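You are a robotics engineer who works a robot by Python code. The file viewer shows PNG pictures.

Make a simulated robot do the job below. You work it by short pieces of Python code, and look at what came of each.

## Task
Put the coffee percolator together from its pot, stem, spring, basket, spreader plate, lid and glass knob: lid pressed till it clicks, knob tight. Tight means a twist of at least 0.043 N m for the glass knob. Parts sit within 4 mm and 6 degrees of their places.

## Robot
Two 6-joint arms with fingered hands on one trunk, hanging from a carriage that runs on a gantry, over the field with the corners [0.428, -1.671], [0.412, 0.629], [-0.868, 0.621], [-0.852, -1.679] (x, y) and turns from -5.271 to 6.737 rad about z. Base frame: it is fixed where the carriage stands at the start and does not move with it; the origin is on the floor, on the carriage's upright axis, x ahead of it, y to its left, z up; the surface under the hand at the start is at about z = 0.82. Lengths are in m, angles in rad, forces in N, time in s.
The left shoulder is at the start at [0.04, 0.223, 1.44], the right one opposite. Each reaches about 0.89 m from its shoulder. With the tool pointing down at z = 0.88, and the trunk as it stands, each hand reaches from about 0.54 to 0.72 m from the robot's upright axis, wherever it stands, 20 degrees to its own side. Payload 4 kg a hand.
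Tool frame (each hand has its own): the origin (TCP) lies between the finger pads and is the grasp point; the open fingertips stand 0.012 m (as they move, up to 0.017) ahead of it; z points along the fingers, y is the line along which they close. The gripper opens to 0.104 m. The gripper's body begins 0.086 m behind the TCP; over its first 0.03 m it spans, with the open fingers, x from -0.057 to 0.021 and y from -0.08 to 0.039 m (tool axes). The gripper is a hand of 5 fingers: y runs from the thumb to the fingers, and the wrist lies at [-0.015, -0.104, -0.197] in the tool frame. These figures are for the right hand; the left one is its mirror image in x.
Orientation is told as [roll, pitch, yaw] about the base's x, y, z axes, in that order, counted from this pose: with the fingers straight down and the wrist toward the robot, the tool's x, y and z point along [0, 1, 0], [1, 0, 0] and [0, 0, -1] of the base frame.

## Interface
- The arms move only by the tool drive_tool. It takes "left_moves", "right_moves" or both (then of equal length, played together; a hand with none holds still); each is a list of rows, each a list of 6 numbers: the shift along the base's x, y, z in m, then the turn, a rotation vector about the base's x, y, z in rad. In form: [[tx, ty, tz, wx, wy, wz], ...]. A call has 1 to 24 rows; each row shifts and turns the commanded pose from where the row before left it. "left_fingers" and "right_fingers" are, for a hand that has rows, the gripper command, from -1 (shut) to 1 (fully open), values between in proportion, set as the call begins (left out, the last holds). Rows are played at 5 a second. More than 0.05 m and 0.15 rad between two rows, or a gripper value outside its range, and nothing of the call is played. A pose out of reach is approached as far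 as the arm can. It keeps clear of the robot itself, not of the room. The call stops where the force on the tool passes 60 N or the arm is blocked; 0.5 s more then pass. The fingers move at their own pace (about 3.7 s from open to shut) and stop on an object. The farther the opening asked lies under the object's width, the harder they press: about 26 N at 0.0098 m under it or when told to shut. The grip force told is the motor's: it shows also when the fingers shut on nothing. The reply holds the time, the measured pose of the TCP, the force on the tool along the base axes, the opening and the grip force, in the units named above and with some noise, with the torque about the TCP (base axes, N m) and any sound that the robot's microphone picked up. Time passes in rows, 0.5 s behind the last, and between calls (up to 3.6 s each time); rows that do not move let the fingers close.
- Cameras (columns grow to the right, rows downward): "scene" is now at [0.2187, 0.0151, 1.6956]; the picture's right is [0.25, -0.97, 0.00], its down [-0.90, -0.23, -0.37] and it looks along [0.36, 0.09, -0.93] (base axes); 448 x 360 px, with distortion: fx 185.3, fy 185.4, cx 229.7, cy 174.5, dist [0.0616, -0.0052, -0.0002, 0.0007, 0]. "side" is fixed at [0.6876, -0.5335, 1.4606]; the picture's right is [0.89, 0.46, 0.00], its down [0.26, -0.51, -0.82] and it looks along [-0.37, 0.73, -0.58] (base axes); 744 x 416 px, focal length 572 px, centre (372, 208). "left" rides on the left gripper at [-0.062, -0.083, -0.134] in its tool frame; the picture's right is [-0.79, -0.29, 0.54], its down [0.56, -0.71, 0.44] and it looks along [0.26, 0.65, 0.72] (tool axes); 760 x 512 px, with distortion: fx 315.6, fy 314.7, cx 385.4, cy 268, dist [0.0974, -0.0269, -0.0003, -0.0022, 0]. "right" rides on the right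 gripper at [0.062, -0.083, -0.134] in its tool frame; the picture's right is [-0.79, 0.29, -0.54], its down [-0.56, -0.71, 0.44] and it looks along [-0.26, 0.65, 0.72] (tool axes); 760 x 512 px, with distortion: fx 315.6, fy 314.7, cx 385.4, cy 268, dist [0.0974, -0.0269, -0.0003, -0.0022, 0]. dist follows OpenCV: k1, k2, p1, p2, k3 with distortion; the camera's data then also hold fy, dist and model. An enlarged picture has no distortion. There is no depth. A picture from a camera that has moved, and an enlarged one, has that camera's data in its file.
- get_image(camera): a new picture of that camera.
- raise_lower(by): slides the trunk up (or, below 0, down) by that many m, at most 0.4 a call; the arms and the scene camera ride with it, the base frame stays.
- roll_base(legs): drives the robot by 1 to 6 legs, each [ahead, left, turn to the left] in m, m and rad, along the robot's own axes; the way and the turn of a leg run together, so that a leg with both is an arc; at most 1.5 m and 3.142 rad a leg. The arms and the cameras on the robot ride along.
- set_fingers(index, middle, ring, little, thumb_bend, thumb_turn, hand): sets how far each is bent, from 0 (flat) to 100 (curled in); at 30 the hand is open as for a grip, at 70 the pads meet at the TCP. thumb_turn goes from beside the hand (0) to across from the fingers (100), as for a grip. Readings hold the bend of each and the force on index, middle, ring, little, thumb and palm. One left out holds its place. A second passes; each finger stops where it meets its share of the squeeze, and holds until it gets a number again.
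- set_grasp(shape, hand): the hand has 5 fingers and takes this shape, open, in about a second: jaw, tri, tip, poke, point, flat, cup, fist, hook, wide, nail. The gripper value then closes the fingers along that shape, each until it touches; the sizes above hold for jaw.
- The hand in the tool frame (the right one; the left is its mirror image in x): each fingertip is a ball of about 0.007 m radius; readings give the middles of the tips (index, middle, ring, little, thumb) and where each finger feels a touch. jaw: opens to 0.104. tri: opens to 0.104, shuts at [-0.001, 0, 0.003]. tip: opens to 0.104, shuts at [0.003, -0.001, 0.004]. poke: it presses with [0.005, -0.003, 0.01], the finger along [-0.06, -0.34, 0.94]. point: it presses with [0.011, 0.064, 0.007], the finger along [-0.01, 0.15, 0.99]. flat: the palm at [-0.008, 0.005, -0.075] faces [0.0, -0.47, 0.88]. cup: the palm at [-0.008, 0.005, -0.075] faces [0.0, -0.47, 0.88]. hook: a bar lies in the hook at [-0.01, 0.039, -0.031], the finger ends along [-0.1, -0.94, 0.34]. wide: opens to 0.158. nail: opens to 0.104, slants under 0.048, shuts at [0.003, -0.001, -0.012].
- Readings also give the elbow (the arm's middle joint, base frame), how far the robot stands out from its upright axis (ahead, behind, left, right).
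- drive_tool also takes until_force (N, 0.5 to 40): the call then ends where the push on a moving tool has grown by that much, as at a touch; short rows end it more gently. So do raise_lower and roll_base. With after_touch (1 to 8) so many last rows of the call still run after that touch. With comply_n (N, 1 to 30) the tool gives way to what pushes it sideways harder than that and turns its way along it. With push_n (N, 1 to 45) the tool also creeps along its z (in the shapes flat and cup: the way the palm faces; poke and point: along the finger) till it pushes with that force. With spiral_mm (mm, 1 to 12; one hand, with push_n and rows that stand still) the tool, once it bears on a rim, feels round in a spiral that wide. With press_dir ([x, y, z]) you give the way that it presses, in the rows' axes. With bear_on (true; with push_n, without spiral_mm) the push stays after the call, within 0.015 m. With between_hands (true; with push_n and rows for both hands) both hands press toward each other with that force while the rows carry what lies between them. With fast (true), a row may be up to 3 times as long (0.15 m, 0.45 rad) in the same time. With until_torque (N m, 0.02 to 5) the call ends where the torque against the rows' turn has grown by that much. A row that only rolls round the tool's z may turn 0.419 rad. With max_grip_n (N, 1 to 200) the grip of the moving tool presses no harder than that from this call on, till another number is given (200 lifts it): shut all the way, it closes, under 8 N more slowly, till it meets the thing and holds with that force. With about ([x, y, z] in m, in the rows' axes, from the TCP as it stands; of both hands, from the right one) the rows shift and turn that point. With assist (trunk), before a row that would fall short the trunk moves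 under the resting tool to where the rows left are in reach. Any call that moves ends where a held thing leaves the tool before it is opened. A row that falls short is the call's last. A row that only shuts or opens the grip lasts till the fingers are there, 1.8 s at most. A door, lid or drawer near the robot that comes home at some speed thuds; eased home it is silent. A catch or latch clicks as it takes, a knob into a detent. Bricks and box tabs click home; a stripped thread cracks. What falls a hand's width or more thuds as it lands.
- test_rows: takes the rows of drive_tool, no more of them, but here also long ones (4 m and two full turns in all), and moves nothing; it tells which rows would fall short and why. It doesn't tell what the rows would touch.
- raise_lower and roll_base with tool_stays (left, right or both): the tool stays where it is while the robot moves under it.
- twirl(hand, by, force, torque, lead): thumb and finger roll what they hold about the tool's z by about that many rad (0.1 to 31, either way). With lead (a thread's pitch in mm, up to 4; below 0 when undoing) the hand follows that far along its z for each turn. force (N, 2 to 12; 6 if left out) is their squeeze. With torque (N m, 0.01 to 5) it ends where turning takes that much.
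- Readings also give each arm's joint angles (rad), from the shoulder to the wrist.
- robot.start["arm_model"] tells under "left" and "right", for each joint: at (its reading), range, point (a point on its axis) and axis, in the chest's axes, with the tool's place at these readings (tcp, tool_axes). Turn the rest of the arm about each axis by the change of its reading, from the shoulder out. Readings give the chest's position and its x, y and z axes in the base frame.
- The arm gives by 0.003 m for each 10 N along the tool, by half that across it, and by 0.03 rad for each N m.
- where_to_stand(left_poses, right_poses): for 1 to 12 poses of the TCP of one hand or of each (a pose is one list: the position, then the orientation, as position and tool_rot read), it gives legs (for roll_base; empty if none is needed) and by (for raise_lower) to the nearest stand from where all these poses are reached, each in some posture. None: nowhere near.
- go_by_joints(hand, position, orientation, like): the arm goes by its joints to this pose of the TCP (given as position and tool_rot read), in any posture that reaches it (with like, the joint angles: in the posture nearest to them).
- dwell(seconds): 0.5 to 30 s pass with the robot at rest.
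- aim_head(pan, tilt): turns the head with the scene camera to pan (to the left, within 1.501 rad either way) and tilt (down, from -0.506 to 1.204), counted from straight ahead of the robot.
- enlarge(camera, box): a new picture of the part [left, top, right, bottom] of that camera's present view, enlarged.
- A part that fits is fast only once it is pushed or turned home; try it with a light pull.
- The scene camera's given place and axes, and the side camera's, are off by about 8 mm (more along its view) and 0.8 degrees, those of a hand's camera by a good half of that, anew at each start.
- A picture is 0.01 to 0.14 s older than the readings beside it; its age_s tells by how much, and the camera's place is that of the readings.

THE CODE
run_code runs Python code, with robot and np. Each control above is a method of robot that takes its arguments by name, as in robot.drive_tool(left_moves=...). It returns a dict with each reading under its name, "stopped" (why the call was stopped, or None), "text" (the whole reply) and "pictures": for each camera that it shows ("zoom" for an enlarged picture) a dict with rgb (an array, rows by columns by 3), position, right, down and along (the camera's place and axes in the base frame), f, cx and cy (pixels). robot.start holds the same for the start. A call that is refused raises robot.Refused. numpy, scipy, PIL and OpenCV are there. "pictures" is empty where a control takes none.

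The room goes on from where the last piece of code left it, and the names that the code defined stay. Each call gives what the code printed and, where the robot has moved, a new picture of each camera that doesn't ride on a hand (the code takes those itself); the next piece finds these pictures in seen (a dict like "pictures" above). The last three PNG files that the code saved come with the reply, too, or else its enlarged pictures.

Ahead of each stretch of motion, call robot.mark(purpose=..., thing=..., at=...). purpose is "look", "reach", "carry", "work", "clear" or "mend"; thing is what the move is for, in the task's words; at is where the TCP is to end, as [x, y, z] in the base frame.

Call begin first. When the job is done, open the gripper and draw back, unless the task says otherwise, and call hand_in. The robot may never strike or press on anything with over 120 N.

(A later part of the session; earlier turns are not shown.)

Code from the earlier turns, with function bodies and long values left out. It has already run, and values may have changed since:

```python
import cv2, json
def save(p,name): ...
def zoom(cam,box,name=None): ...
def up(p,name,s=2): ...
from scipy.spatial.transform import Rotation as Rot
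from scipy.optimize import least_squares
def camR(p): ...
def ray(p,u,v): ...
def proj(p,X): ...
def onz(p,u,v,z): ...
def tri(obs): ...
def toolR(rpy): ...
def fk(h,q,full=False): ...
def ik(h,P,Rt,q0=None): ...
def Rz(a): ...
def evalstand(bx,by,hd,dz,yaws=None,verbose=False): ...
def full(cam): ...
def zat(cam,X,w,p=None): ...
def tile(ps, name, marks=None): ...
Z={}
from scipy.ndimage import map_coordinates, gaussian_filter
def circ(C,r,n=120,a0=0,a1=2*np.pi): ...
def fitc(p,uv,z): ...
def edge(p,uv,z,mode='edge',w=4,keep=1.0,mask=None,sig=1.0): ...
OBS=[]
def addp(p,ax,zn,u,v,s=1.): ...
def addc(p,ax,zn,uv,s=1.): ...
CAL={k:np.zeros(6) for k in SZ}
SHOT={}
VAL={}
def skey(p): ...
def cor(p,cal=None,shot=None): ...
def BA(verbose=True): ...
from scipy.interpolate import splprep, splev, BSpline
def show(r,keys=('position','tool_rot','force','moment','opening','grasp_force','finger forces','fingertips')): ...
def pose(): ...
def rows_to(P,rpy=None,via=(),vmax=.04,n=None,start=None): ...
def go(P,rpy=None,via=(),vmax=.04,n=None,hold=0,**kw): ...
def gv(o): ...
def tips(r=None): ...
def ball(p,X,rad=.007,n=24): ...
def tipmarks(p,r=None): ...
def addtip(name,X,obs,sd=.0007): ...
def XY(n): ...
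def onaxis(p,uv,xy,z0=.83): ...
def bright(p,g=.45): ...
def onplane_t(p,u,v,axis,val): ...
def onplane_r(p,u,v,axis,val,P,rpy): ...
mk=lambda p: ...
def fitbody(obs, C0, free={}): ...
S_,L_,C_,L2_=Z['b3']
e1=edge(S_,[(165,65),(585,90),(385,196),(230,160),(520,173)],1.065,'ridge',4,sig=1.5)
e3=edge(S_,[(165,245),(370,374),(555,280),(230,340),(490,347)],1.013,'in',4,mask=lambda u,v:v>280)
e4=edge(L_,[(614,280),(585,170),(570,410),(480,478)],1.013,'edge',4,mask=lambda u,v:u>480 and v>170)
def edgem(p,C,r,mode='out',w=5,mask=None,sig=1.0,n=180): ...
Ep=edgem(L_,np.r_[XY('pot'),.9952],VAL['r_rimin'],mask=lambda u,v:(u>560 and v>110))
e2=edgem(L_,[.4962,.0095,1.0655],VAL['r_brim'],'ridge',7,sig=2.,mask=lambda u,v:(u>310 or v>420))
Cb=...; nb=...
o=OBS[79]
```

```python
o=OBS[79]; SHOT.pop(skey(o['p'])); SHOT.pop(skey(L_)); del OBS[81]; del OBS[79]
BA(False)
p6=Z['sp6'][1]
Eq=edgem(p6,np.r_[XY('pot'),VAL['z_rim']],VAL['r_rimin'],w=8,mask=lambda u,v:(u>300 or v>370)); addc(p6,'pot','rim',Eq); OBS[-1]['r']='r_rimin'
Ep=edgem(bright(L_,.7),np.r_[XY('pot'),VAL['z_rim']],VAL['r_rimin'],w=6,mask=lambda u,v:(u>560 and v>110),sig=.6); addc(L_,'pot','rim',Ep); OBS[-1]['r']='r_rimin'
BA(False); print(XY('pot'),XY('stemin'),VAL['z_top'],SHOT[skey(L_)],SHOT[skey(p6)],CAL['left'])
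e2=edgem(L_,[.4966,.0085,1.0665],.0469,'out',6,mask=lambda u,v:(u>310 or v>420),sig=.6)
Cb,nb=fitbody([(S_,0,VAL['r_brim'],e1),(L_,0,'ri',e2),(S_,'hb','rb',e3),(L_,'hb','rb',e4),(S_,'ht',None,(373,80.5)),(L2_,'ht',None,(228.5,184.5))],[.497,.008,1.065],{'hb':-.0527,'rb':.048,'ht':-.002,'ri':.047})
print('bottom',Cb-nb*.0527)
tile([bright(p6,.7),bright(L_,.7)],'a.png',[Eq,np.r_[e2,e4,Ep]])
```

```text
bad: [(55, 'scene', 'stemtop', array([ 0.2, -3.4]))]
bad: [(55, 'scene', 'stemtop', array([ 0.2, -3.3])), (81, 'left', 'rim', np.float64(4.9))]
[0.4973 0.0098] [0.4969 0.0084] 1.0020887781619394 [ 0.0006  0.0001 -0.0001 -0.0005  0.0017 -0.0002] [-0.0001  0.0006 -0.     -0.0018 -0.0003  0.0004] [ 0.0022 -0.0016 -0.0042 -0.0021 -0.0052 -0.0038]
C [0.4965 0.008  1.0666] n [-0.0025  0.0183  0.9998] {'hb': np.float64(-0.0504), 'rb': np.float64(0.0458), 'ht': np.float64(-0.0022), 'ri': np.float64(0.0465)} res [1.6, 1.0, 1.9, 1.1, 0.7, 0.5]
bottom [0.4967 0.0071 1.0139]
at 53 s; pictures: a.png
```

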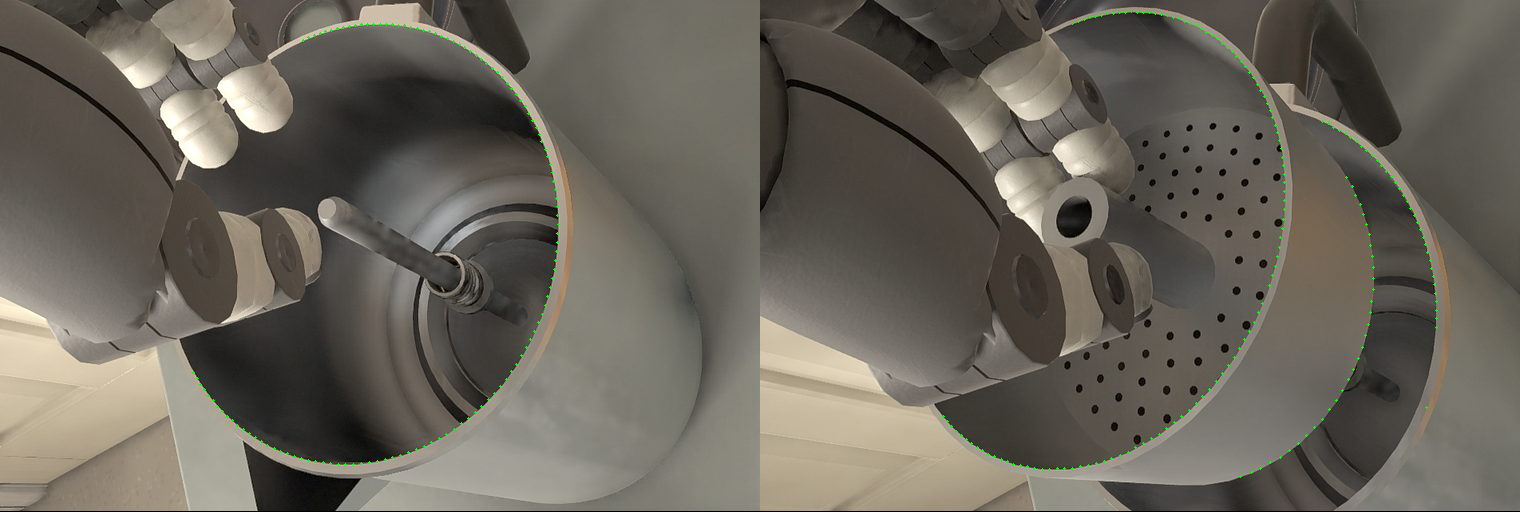

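```python
robot.mark(purpose='carry',thing='basket',at=[.4962,.0082,.966])
rows=[[.00015,.0002,-.004,.009,.001,0]]*2+[[0,0,-.002,0,0,0]]*5+[[0,0,-.0049,0,0,0]]*14+[[0,0,-.003,0,0,0]]*3
r=show(robot.drive_tool(left_moves=rows,until_force=2.2))
Z['b4']=[zat('side',[.4969,.008,.995],.085),zat('left',[.4969,.008,.99],.06),zat('left',[.4969,.008,.98],.03)]
tile([bright(p,.7) for p in Z['b4']],'a.png')
```

```text
t 58.4 stopped: stopped in row 24 (left hand): the force on the tool changed by as much as was asked; the commanded pose now lies on the row's line, as far along as the tool got | position=[0.4948, 0.0087, 0.9663] tool_rot=[0.014, -0.026, 0.003] force=[0.2, -0.3, 0.9] moment=[0.0, 0.0, -0.03] opening=0.0078 grasp_force=5.6 finger forces=[2.7, 3.3, 0.0, 0.1, 5.7, 0.0] fingertips=[[-0.0057, 0.011, 0.0045], [0.0097, 0.0101, 0.0047], [0.0273, -0.004, -0.0637], [0.043, -0.0067, -0.0706], [0.0, -0.0141, 0.004]]
   > left_touch: [[-0.0041, 0.0059, 0.0039], [0.0058, 0.0056, 0.0051], -, -, [0.001, -0.0077, 0.0033]]
   > left joints allow a turn about the tool's z of: [2.269, -2.618]
   > stopped in row 24 (left hand): the force on the tool changed by as much as was asked; the commanded pose now lies on the row's line, as far along as the tool got
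at 58 s; pictures: scene, side, a.png
```

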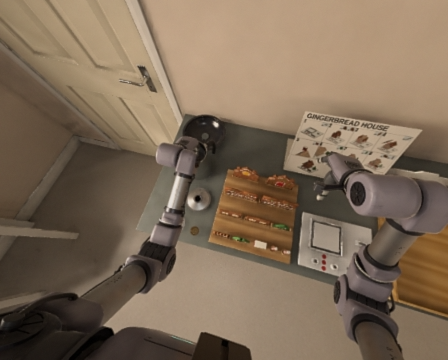

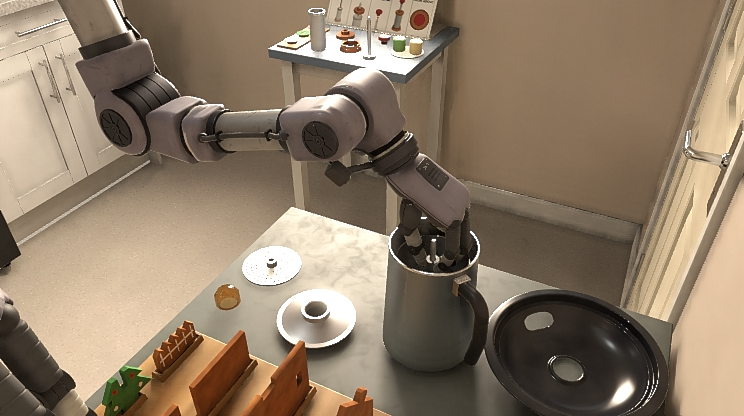

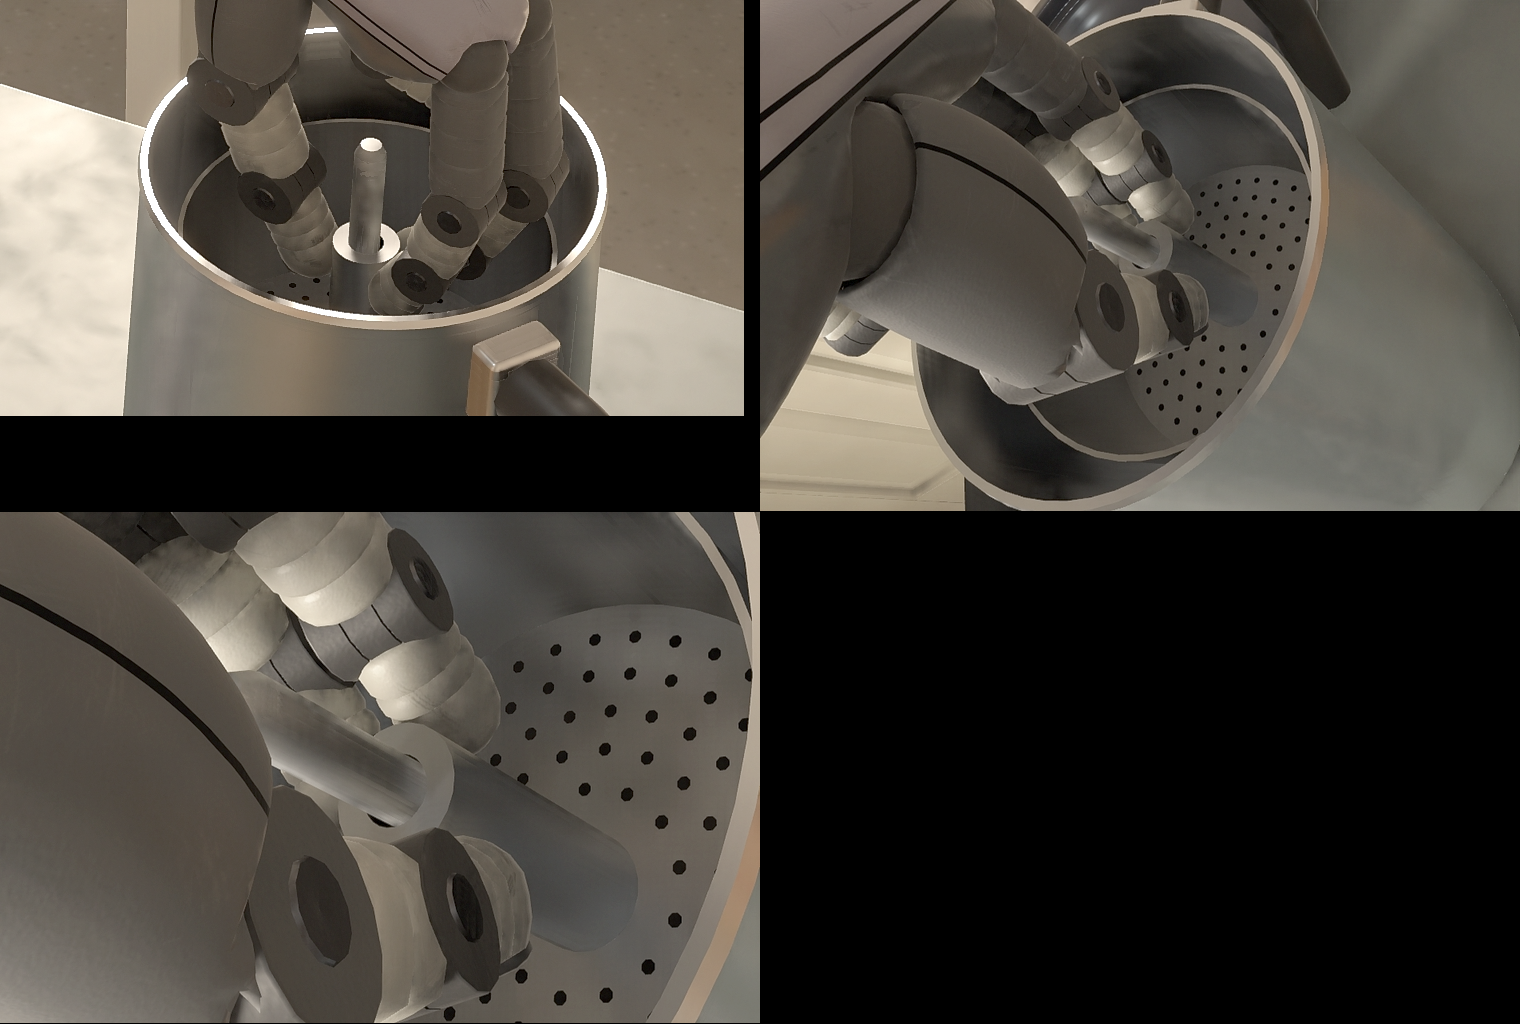

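```python
robot.mark(purpose='clear',thing='basket',at=[.495,.009,1.03])
r=show(robot.drive_tool(left_moves=[[0]*6],left_fingers=gv(.021)))
robot.mark(purpose='reach',thing='spreader plate',at=[.204,.0355,.836])
P,R=pose()
up_=[[0,0,.004,0,0,0],[0,0,.010,0,0,0],[0,0,.017,0,0,0],[0,0,.022,0,0,0]]
def rows_on(P0,R0_,P,rpy,via,n,v0=.6):
    pts=np.array([P0]+list(via)+[P],float); k=min(2,len(pts)-1); m=len(pts); kn=np.r_[[0]*k,np.linspace(0,1,m-k+1),[1]*k]
    cur=BSpline(kn,pts,k)(np.linspace(0,1,400)); s=np.r_[0,np.cumsum(np.linalg.norm(np.diff(cur,axis=0),axis=1))]
    t=(np.arange(n)+.5)/n; v=np.minimum(1,np.minimum(v0+t/.25,(1-t)/.25)); u=np.r_[0,np.cumsum(v)]/v.sum()
    X=np.array([np.interp(u*s[-1],s,cur[:,i]) for i in range(3)]).T; w=Rot.from_matrix(toolR(rpy)@R0_.T).as_rotvec()
    return np.c_[np.diff(X,axis=0),np.diff(u)[:,None]*w].tolist()
rows=up_+rows_on(P+[0,0,.053],R,[.2038,.0355,.862],[0,-.05,0],[[P[0],P[1],1.06],[.35,.022,1.06],[.2038,.0355,.98]],16)
print(np.linalg.norm(np.array(rows)[:,:3],axis=1).max())
t=robot.test_rows(left_moves=rows)['text']; print(t)
if t.startswith('every row'):
    r=show(robot.drive_tool(left_moves=rows))
    Z['p1']=[zat('side',[.204,.0365,.84],.06),zat('left',[.204,.0365,.825],.055),zat('side',[.4969,.008,.99],.075),zat('scene',[.4969,.008,.99],.07)]
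    mk=lambda p:proj(cor(p),np.r_[circ(np.r_[XY('plate'),VAL['z_plate']],VAL['r_plate'],40),circ(np.r_[XY('plate'),VAL['z_hub']],.009,20),[np.r_[XY('stemin'),VAL['z_top']]],circ(np.r_[XY('stemin'),.9716],.0474,40)])
    tile([bright(p,.7) for p in Z['p1']],'a.png',[mk(p) for p in Z['p1']])
```

```text
t 59.9 stopped: None | position=[0.4948, 0.0087, 0.966] tool_rot=[0.014, -0.026, 0.003] force=[-0.2, -0.3, 0.0] moment=[0.01, -0.01, 0.01] opening=0.0185 grasp_force=0.1 finger forces=[0.1, 0.1, 0.1, 0.0, 0.0, 0.0] fingertips=[[-0.0073, 0.0163, 0.0038], [0.0094, 0.0182, 0.004], [0.0264, -0.0066, -0.0561], [0.0423, -0.0091, -0.0618], [-0.0001, -0.019, 0.0029]]
   > left_mean force: [-0.19, -0.11, 0.34]
   > right_mean force: [0.07, 0.09, 0.09]
   > left joints allow a turn about the tool's z of: [2.269, -2.618]
0.031399012297197756
every row is in reach
left fingertips at the last pose, as now bent (base frame): [[0.222, 0.028, 0.859], [0.223, 0.045, 0.859], [0.196, 0.061, 0.918], [0.193, 0.077, 0.924], [0.186, 0.035, 0.859]]
t 64.4 stopped: None | position=[0.2057, 0.035, 0.8625] tool_rot=[0.003, -0.044, -0.003] force=[-0.6, -0.1, 0.8] moment=[0.04, 0.01, -0.01] opening=0.0185 grasp_force=0.0 finger forces=[0.1, 0.0, 0.0, 0.0, 0.0, 0.1] fingertips=[[-0.0073, 0.0163, 0.0038], [0.0094, 0.0182, 0.004], [0.0264, -0.0066, -0.0561], [0.0425, -0.0099, -0.0615], [-0.0005, -0.0182, 0.0024]]
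   > left joints allow a turn about the tool's z of: [2.269, -0.873]
at 64 s; pictures: scene, side, a.png
```

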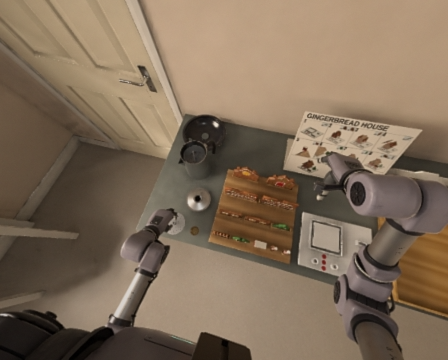

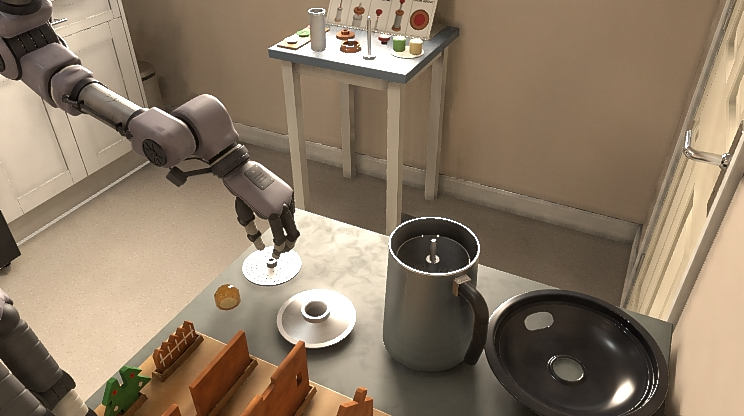

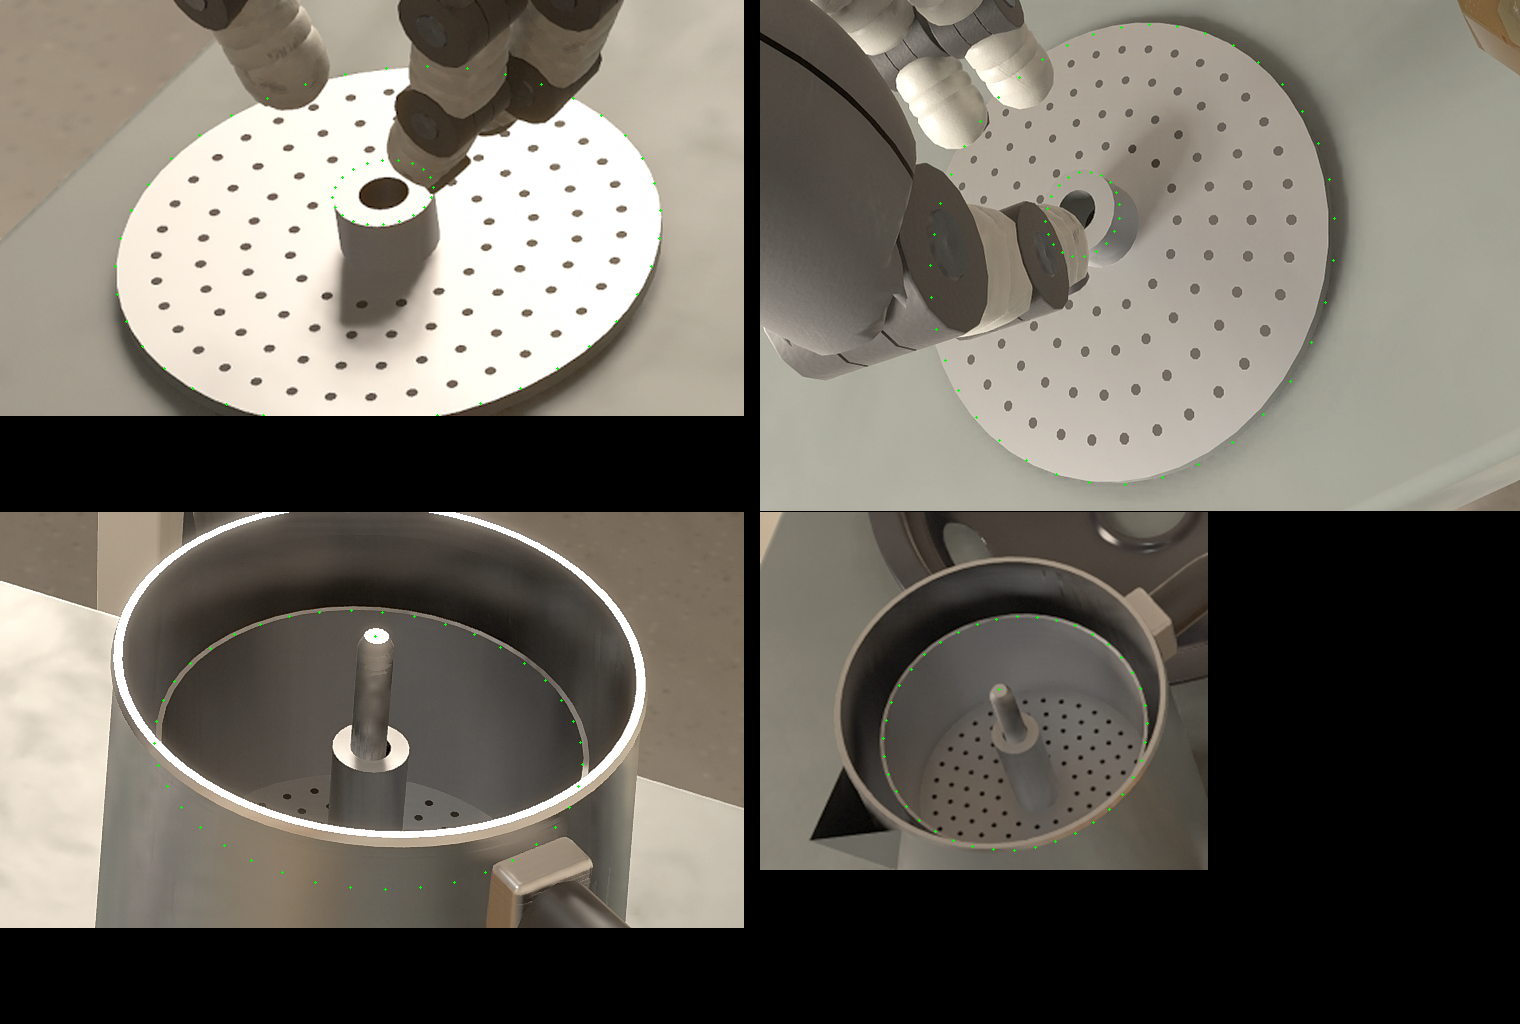

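```python
L_=Z['p1'][1]
Eq=edgem(L_,np.r_[XY('plate'),VAL['z_plate']],VAL['r_plate'],'in',w=10,mask=lambda u,v:(u>330 or v>400)); addc(L_,'plate','plate',Eq)
addp(L_,'plate','hub',317,210.5,1.5)
BA(False); print(XY('plate'),VAL['z_plate'],VAL['z_hub'],VAL['z_table'],SHOT[skey(L_)])
Ch,rr,_=fitc(cor(L_,shot={}),Eq,VAL['z_plate']); print(Ch,rr)
rpy=[0,-.05,0]; tgt=np.r_[(Ch[:2]+XY('plate'))/2,.8365]-toolR(rpy)@[.0012,.0005,.004]; print(tgt)
rows=rows_to(tgt,rpy,n=5)+[[0,0,-.0012,0,0,0]]*5
r=show(robot.drive_tool(left_moves=rows,left_fingers=gv(.025),until_force=1.8))
Z['p2']=[zat('side',[.204,.0365,.832],.035),zat('left',[.204,.0365,.83],.03)]
tile([bright(p,.8) for p in Z['p2']],'a.png')
```

```text
bad: [(55, 'scene', 'stemtop', array([ 0.2, -3.3])), (81, 'left', 'rim', np.float64(4.9))]
[0.2048 0.0359] 0.8234125127431213 0.8343231208291031 0.8191656854510987 [ 0.0004  0.0001  0.     -0.0003  0.0009 -0.0002]
[0.2053 0.0364 0.8234] 0.049173548045005726
[0.2043 0.0349 0.8405]
t 67.1 stopped: stopped in row 10 (left hand): the force on the tool changed by as much as was asked; the commanded pose now lies on the row's line, as far along as the tool got | position=[0.2046, 0.0339, 0.8367] tool_rot=[0.007, -0.05, 0.007] force=[0.5, 0.1, 0.2] moment=[-0.01, 0.01, 0.01] opening=0.0222 grasp_force=0.1 finger forces=[0.0, 0.0, 0.1, 0.0, 0.3, 0.0] fingertips=[[-0.0067, 0.0188, 0.0044], [0.0102, 0.0199, 0.0038], [0.0264, -0.0066, -0.0561], [0.0425, -0.0099, -0.0615], [-0.0002, -0.0202, 0.0029]]
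   > left_touch: [-, -, -, -, [-0.003, -0.0235, 0.0131]]
   > left joints allow a turn about the tool's z of: [2.443, -1.047]
   > stopped in row 10 (left hand): the force on the tool changed by as much as was asked; the commanded pose now lies on the row's line, as far along as the tool got
at 67 s; pictures: scene, side, a.png
```

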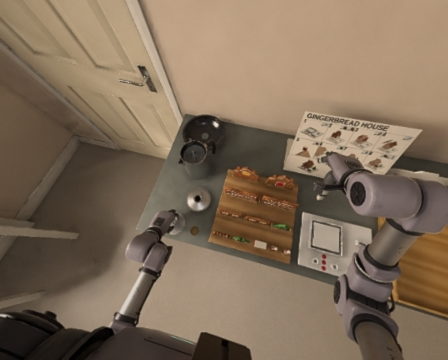

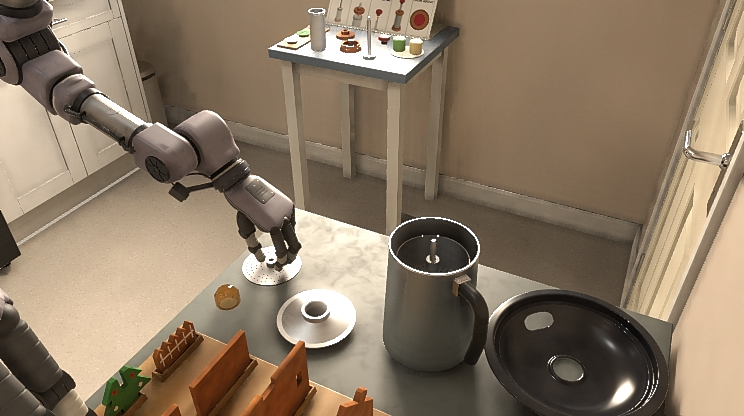

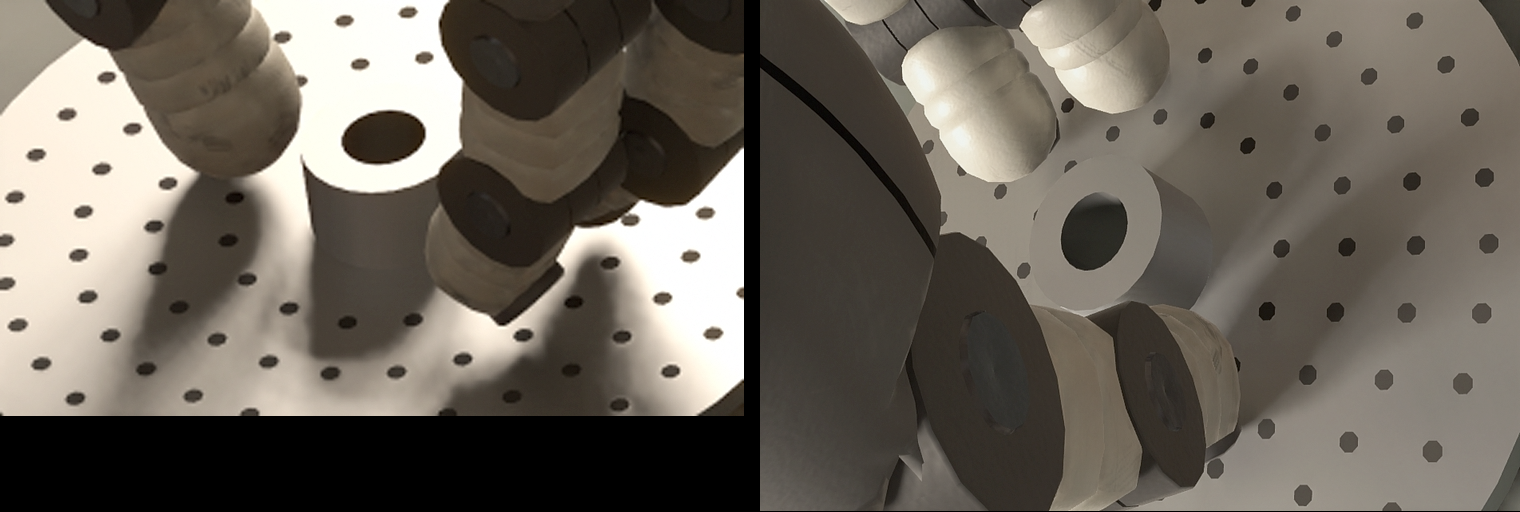

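```python
r=show(robot.drive_tool(left_moves=[[0,.0006,0,0,.02,0]]+[[0]*6]*6,left_fingers=-1,max_grip_n=5,push_n=3))
Z['p3']=[zat('side',[.204,.0365,.832],.035),zat('left',[.204,.0365,.83],.03)]
tile([bright(p,.8) for p in Z['p3']],'a.png')
```

```text
t 68.8 stopped: None | position=[0.2045, 0.0351, 0.8349] tool_rot=[0.001, -0.034, 0.004] force=[-1.0, 0.1, 3.0] moment=[-0.04, 0.02, 0.0] opening=0.0079 grasp_force=5.5 finger forces=[4.1, 2.0, 0.1, 0.0, 7.6, 0.0] fingertips=[[-0.0055, 0.0105, 0.005], [0.0102, 0.0131, 0.0041], [0.0271, -0.0067, -0.0629], [0.042, -0.0092, -0.0673], [0.0008, -0.0129, 0.0025]]
   > left_mean force: [-0.45, -0.4, 1.54]
   > left_touch: [[-0.0039, 0.007, 0.0052], [0.0082, 0.0076, 0.0027], -, -, [0.0008, -0.0101, 0.0053]]
   > right_mean force: [0.17, -0.16, -0.11]
   > left joints allow a turn about the tool's z of: [2.443, -1.047]
at 69 s; pictures: scene, side, a.png
```

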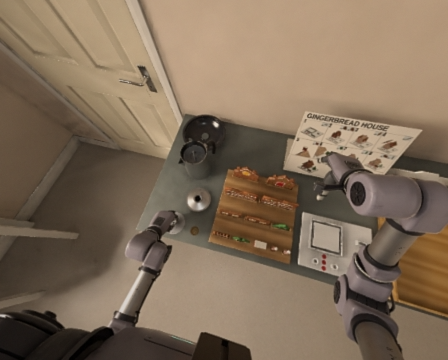

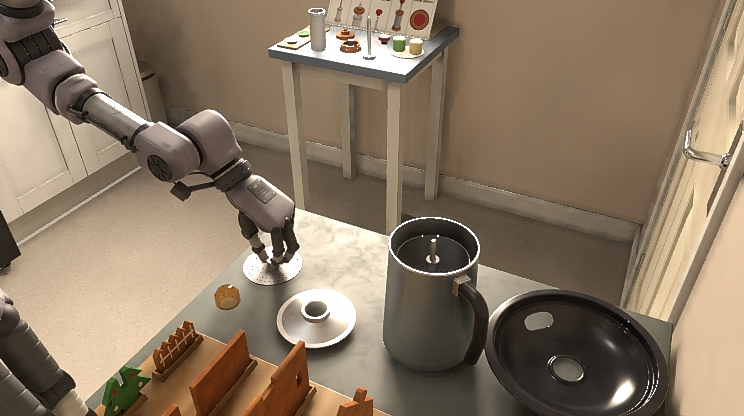

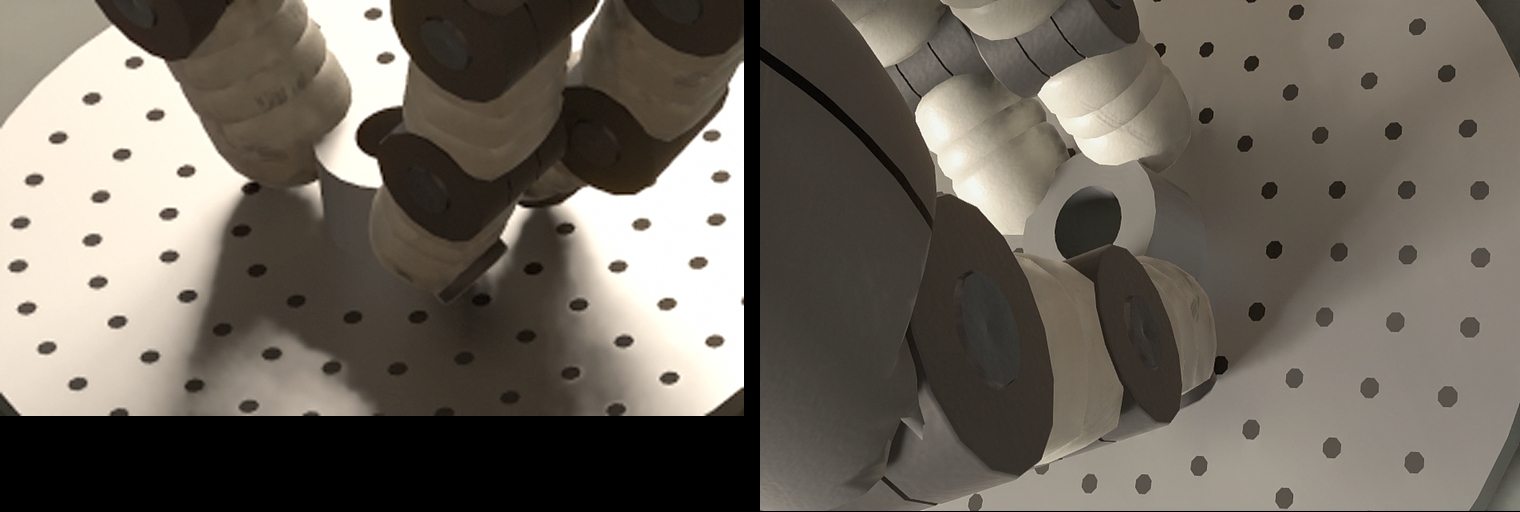

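```python
robot.mark(purpose='carry',thing='spreader plate',at=[.496,.0075,.985])
r=show(robot.drive_tool(left_moves=[[0,0,.004,0,0,0],[0,0,.007,0,0,0],[0,0,.008,0,0,0],[0,0,.008,0,0,0]]))
Z['p4']=[zat('side',[.204,.0365,.85],.06),zat('left',[.204,.0365,.857],.03)]
tile([bright(p,.8) for p in Z['p4']],'a.png')
```

```text
t 70.1 stopped: None | position=[0.2049, 0.0339, 0.8612] tool_rot=[0.001, -0.034, 0.005] force=[-0.2, -0.4, -0.1] moment=[-0.01, -0.01, -0.01] opening=0.0079 grasp_force=5.0 finger forces=[3.9, 2.4, 0.0, 0.0, 5.6, 0.0] fingertips=[[-0.0055, 0.0105, 0.005], [0.0102, 0.0131, 0.0041], [0.0267, -0.0048, -0.0644], [0.0431, -0.0076, -0.0691], [0.0008, -0.0129, 0.0025]]
   > left_touch: [[-0.0037, 0.0073, 0.0035], [0.0076, 0.0075, 0.004], -, -, [0.0023, -0.0077, 0.0028]]
   > left joints allow a turn about the tool's z of: [2.269, -0.873]
at 70 s; pictures: scene, side, a.png
```

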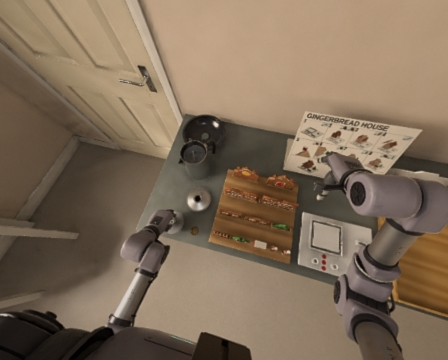

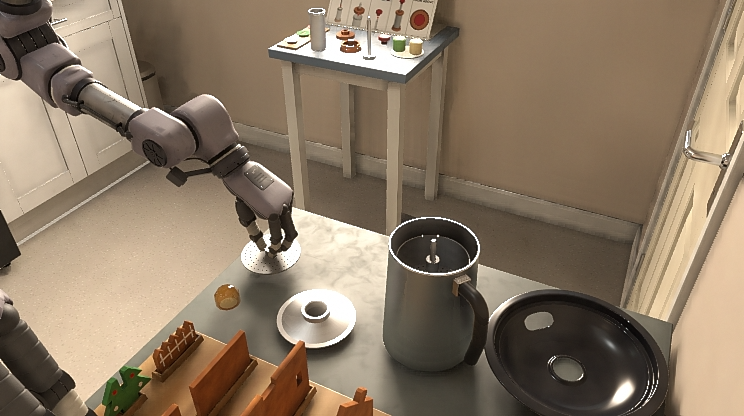

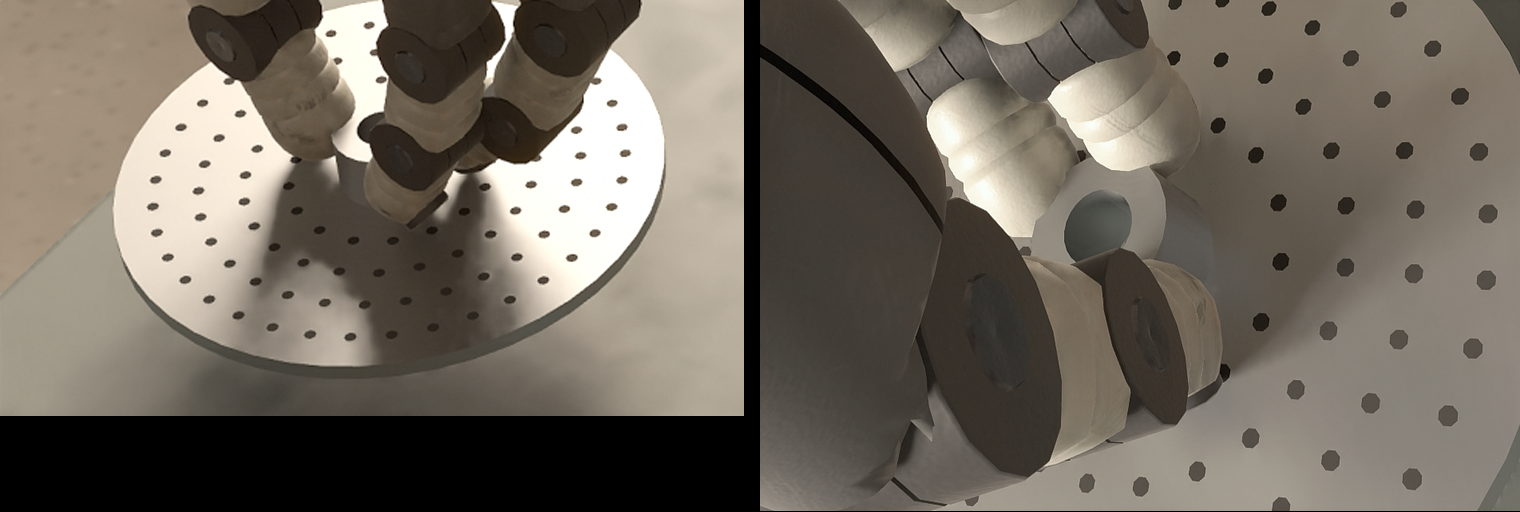

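```python
r=go([.496,.0072,1.030],[0,-.034,0],via=[[.21,.034,.97],[.33,.023,1.055],[.49,.008,1.055]],vmax=.028,hold=1)
Z['p5']=[zat('side',[.4969,.008,1.015],.08),zat('left',[.4969,.008,1.012],.058),zat('side',[.4969,.008,1.025],.03),zat('left',[.4969,.008,1.025],.025)]
tile([bright(p,.8) for p in Z['p5']],'a.png')
```

```text
t 74.9 stopped: None | position=[0.4949, 0.0084, 1.0299] tool_rot=[0.0, -0.034, -0.007] force=[0.2, 0.1, -1.0] moment=[0.03, 0.0, 0.0] opening=0.0069 grasp_force=5.2 finger forces=[4.0, 2.1, 0.1, 0.1, 5.5, 0.0] fingertips=[[-0.0055, 0.0105, 0.005], [0.0102, 0.0131, 0.0041], [0.0267, -0.0048, -0.0644], [0.0431, -0.0076, -0.0691], [0.0017, -0.0138, 0.0038]]
   > left_touch: [[-0.0044, 0.0068, 0.004], [0.0078, 0.0081, 0.0038], -, -, [0.0022, -0.0075, 0.0039]]
   > left joints allow a turn about the tool's z of: [1.745, -0.698]
at 75 s; pictures: scene, side, a.png
```

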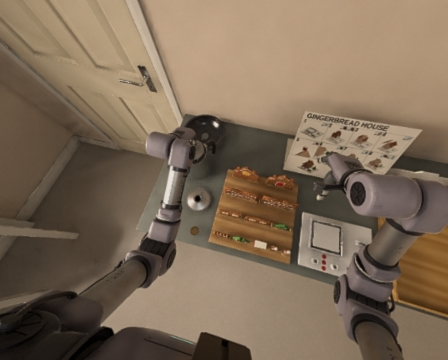

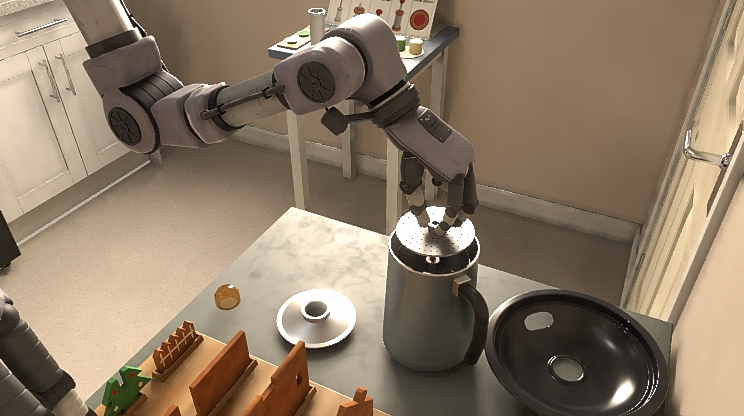

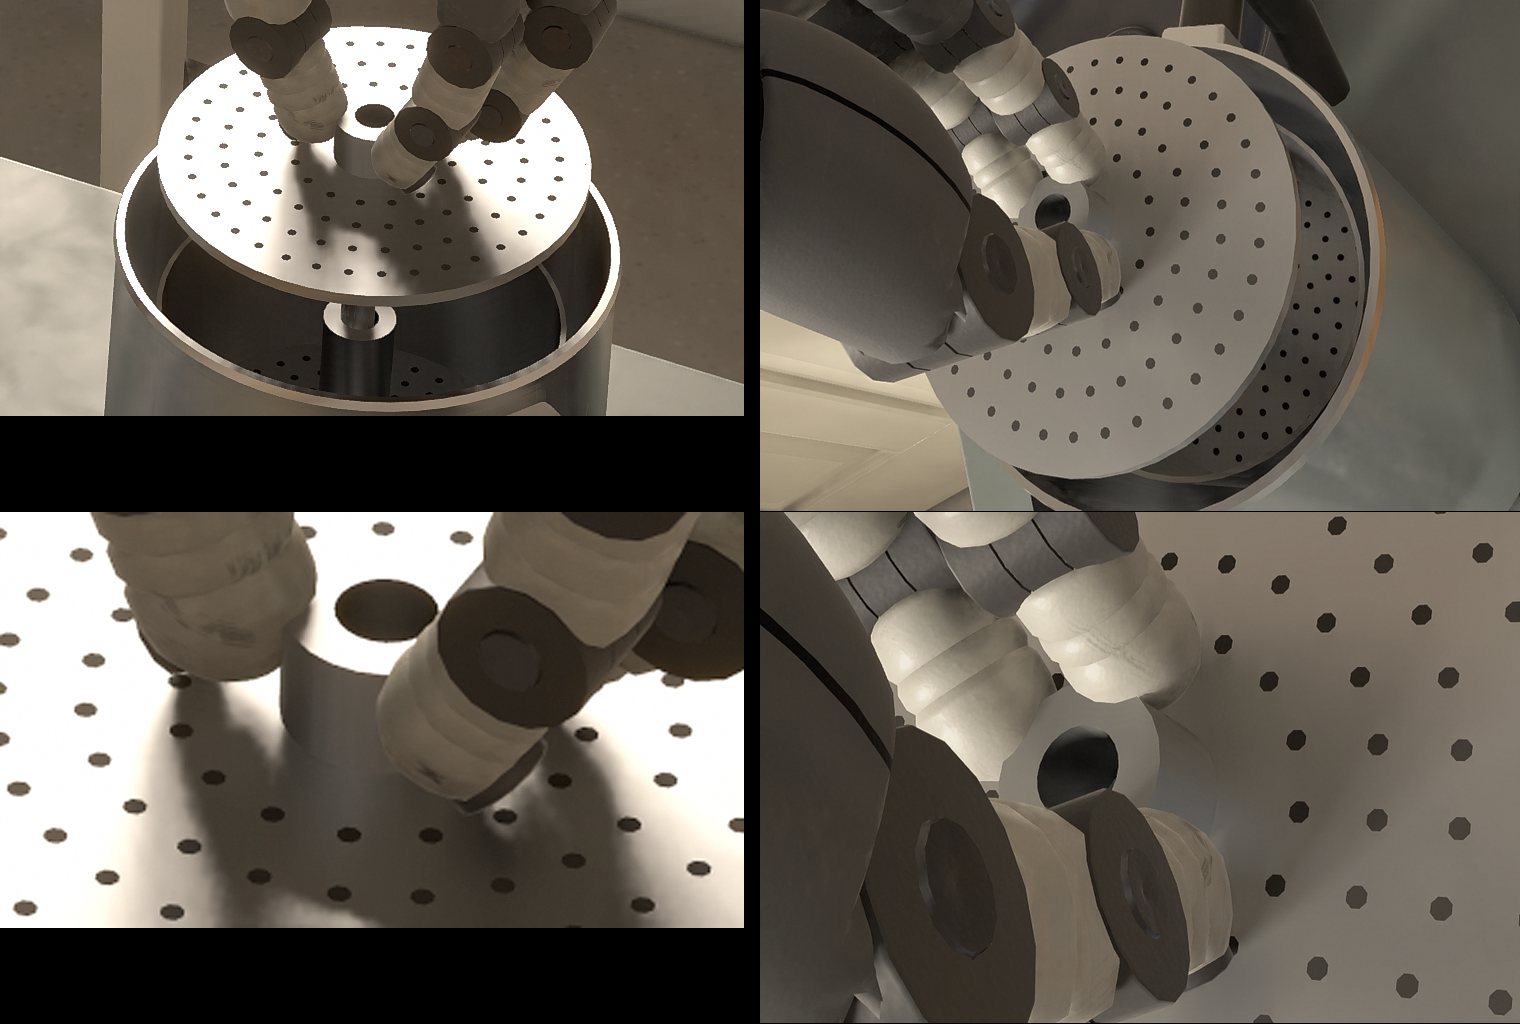

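```python
S_,L_,S2_,L2_=Z['p5']
def edgee(p,uv,mode='in',w=4,mask=None,sig=.8,n=140):
    # ellipse through clicked points, refined along normals
    img=gaussian_filter(np.asarray(p['rgb']).astype(float).sum(2),sig); H,W=img.shape
    (cx,cy),(A,B),an=cv2.fitEllipseDirect(np.array(uv,np.float32)); t=np.linspace(0,2*np.pi,n,endpoint=False); an=np.radians(an)
    q=np.c_[A/2*np.cos(t),B/2*np.sin(t)]@np.array([[np.cos(an),np.sin(an)],[-np.sin(an),np.cos(an)]])+[cx,cy]
    tg=np.roll(q,-1,0)-np.roll(q,1,0); nn=np.c_[tg[:,1],-tg[:,0]]; nn/=np.linalg.norm(nn,axis=1)[:,None]; nn*=np.sign(np.sum(nn*(q-q.mean(0)),1))[:,None]
    s=np.arange(-w,w+.01,.25); out=[];off=[]
    for qi,ni in zip(q,nn):
        if not(w+1<qi[0]<W-w-2 and w+1<qi[1]<H-w-2) or (mask and not mask(*qi)): continue
        L=qi+s[:,None]*ni; v=gaussian_filter(map_coordinates(img,[L[:,1],L[:,0]],order=1),2,mode='nearest'); gr=np.gradient(v)
        sc={'out':gr,'in':-gr,'ridge':v,'edge':abs(gr)}[mode]; k=np.argmax(sc)
        if 1<k<len(s)-2 and sc[k]>1.5: out.append(L[k]); off.append(s[k])
    from scipy.ndimage import median_filter
    off=np.array(off); return np.array(out)[abs(off-median_filter(off,7,mode='nearest'))<.8]
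e1=edgee(S_,[(158,160),(370,26),(591,170),(375,296),(230,262),(520,265)],'in',4,mask=lambda u,v:v>110 or 345<u<420)
e2=edgee(L_,[(380,37),(536,200),(320,476),(190,405),(470,395),(490,82)],'in',4,mask=lambda u,v:v>390 or u>320)
Cp,np_=fitbody([(S_,0,'r',e1),(L_,0,'r',e2),(S2_,'ht',None,(386.5,98.5)),(L2_,'ht',None,(317.5,258))],[.497,.008,1.018],{'ht':.011,'r':.049})
print('bottom',Cp-np_*.004, XY('stemin'))
mk=lambda p:proj(cor(p),np.r_[circ(np.r_[XY('pot'),VAL['z_rim']],VAL['r_rimin'],60),circ(np.r_[XY('stemin'),.9705],.0038,16)])
tile([bright(S_,.8),bright(L_,.8)],'a.png',[np.r_[e1,mk(S_)],np.r_[e2,mk(L_)]])
```

```text
C [0.4966 0.0112 1.0172] n [-0.0176 -0.021   0.9996] {'ht': np.float64(0.0108), 'r': np.float64(0.0491)} res [2.8, 4.7, 3.5, 4.7]
bottom [0.4967 0.0113 1.0132] [0.4968 0.0086]
at 75 s; pictures: a.png
```

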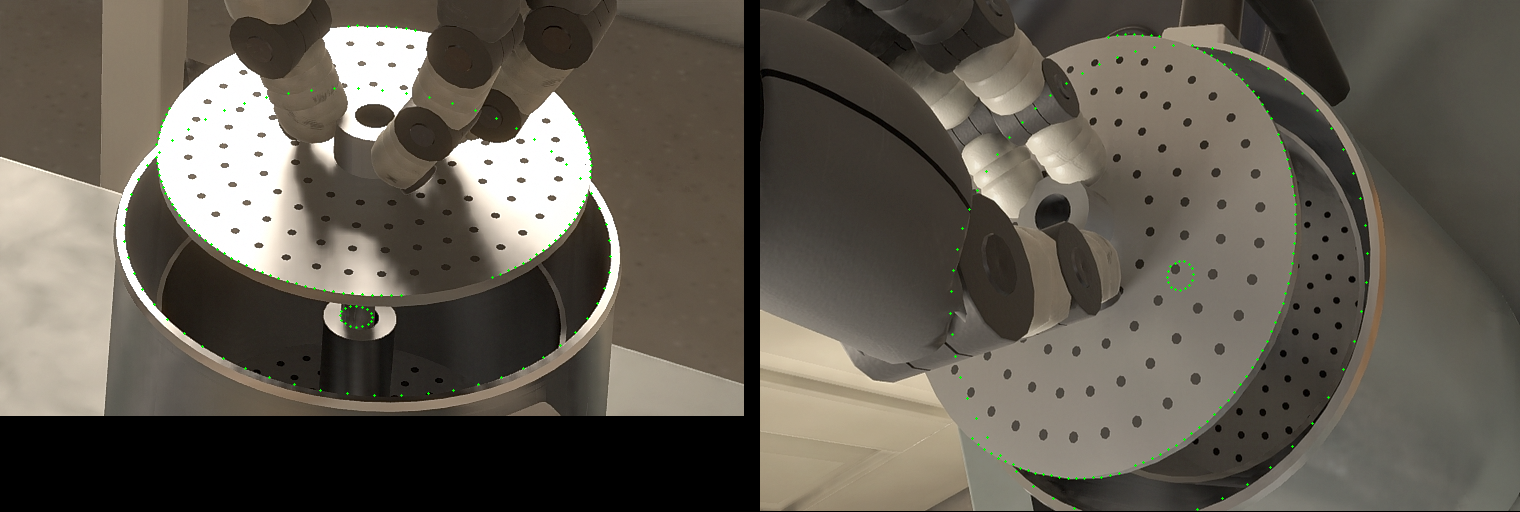

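```python
Ep=edgem(L_,np.r_[XY('pot'),VAL['z_rim']],VAL['r_rimin'],w=7,mask=lambda u,v:(u>470 and v<260) or (u<330 and v>470) or (460<u<580 and v>380),sig=.6); addc(L_,'pot','rim',Ep); OBS[-1]['r']='r_rimin'
BA(False); print(XY('pot'),XY('stemin'),SHOT[skey(L_)])
e2=e2[~((e2[:,0]>395)&(e2[:,0]<450)&(e2[:,1]<100))&(e2[:,0]>260)]
Cp,np_=fitbody([(S_,0,'r',e1),(L_,0,'r',e2),(S2_,'ht',None,(386.5,98.5)),(L2_,'ht',None,(317.5,258))],[.497,.008,1.018],{'ht':.011,'r':.049})
print('bottom',Cp-np_*.004, XY('stemin'))
```

```text
bad: [(55, 'scene', 'stemtop', array([ 0.2, -3.3])), (81, 'left', 'rim', np.float64(4.9))]
[0.4971 0.01  ] [0.4968 0.0086] [-0.0003 -0.     -0.      0.     -0.0006  0.0002]
C [0.4967 0.0114 1.0171] n [-0.0153 -0.0224  0.9996] {'ht': np.float64(0.0108), 'r': np.float64(0.049)} res [1.1, 2.3, 1.8, 1.6]
bottom [0.4967 0.0115 1.0131] [0.4968 0.0086]
at 75 s; pictures: none, as the robot has not moved
```

```python
robot.mark(purpose='carry',thing='spreader plate',at=[.4952,.006,.988])
rows=[[.00015,-.0012,-.0035,-.011,.0075,0]]*2+[[0,0,-.002,0,0,0]]*5+[[0,0,-.004,0,0,0]]*5+[[0,0,-.0015,0,0,0]]*7
r=show(robot.drive_tool(left_moves=rows,until_force=2.0))
Z['p6']=[zat('side',[.4969,.008,.99],.08),zat('left',[.4969,.008,.99],.06),zat('side',[.4969,.008,.99],.03),zat('left',[.4969,.008,.99],.025)]
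tile([bright(p,.8) for p in Z['p6']],'a.png')
```

```text
t 79.0 stopped: stopped in row 18 (left hand): the force on the tool changed by as much as was asked; the commanded pose now lies on the row's line, as far along as the tool got | position=[0.4955, 0.0072, 0.9879] tool_rot=[-0.016, -0.017, -0.002] force=[0.1, -0.6, 0.7] moment=[0.0, 0.0, 0.01] opening=0.0075 grasp_force=5.3 finger forces=[4.4, 2.4, 0.0, 0.1, 6.0, 0.0] fingertips=[[-0.0055, 0.0105, 0.005], [0.0102, 0.0131, 0.0041], [0.0267, -0.0048, -0.0644], [0.0431, -0.0076, -0.0691], [-0.0002, -0.0134, 0.003]]
   > left_touch: [[-0.0035, 0.0067, 0.0042], [0.008, 0.0078, 0.0043], -, -, [0.0013, -0.0077, 0.0026]]
   > left joints allow a turn about the tool's z of: [2.443, -2.793]
   > stopped in row 18 (left hand): the force on the tool changed by as much as was asked; the commanded pose now lies on the row's line, as far along as the tool got
at 79 s; pictures: scene, side, a.png
```

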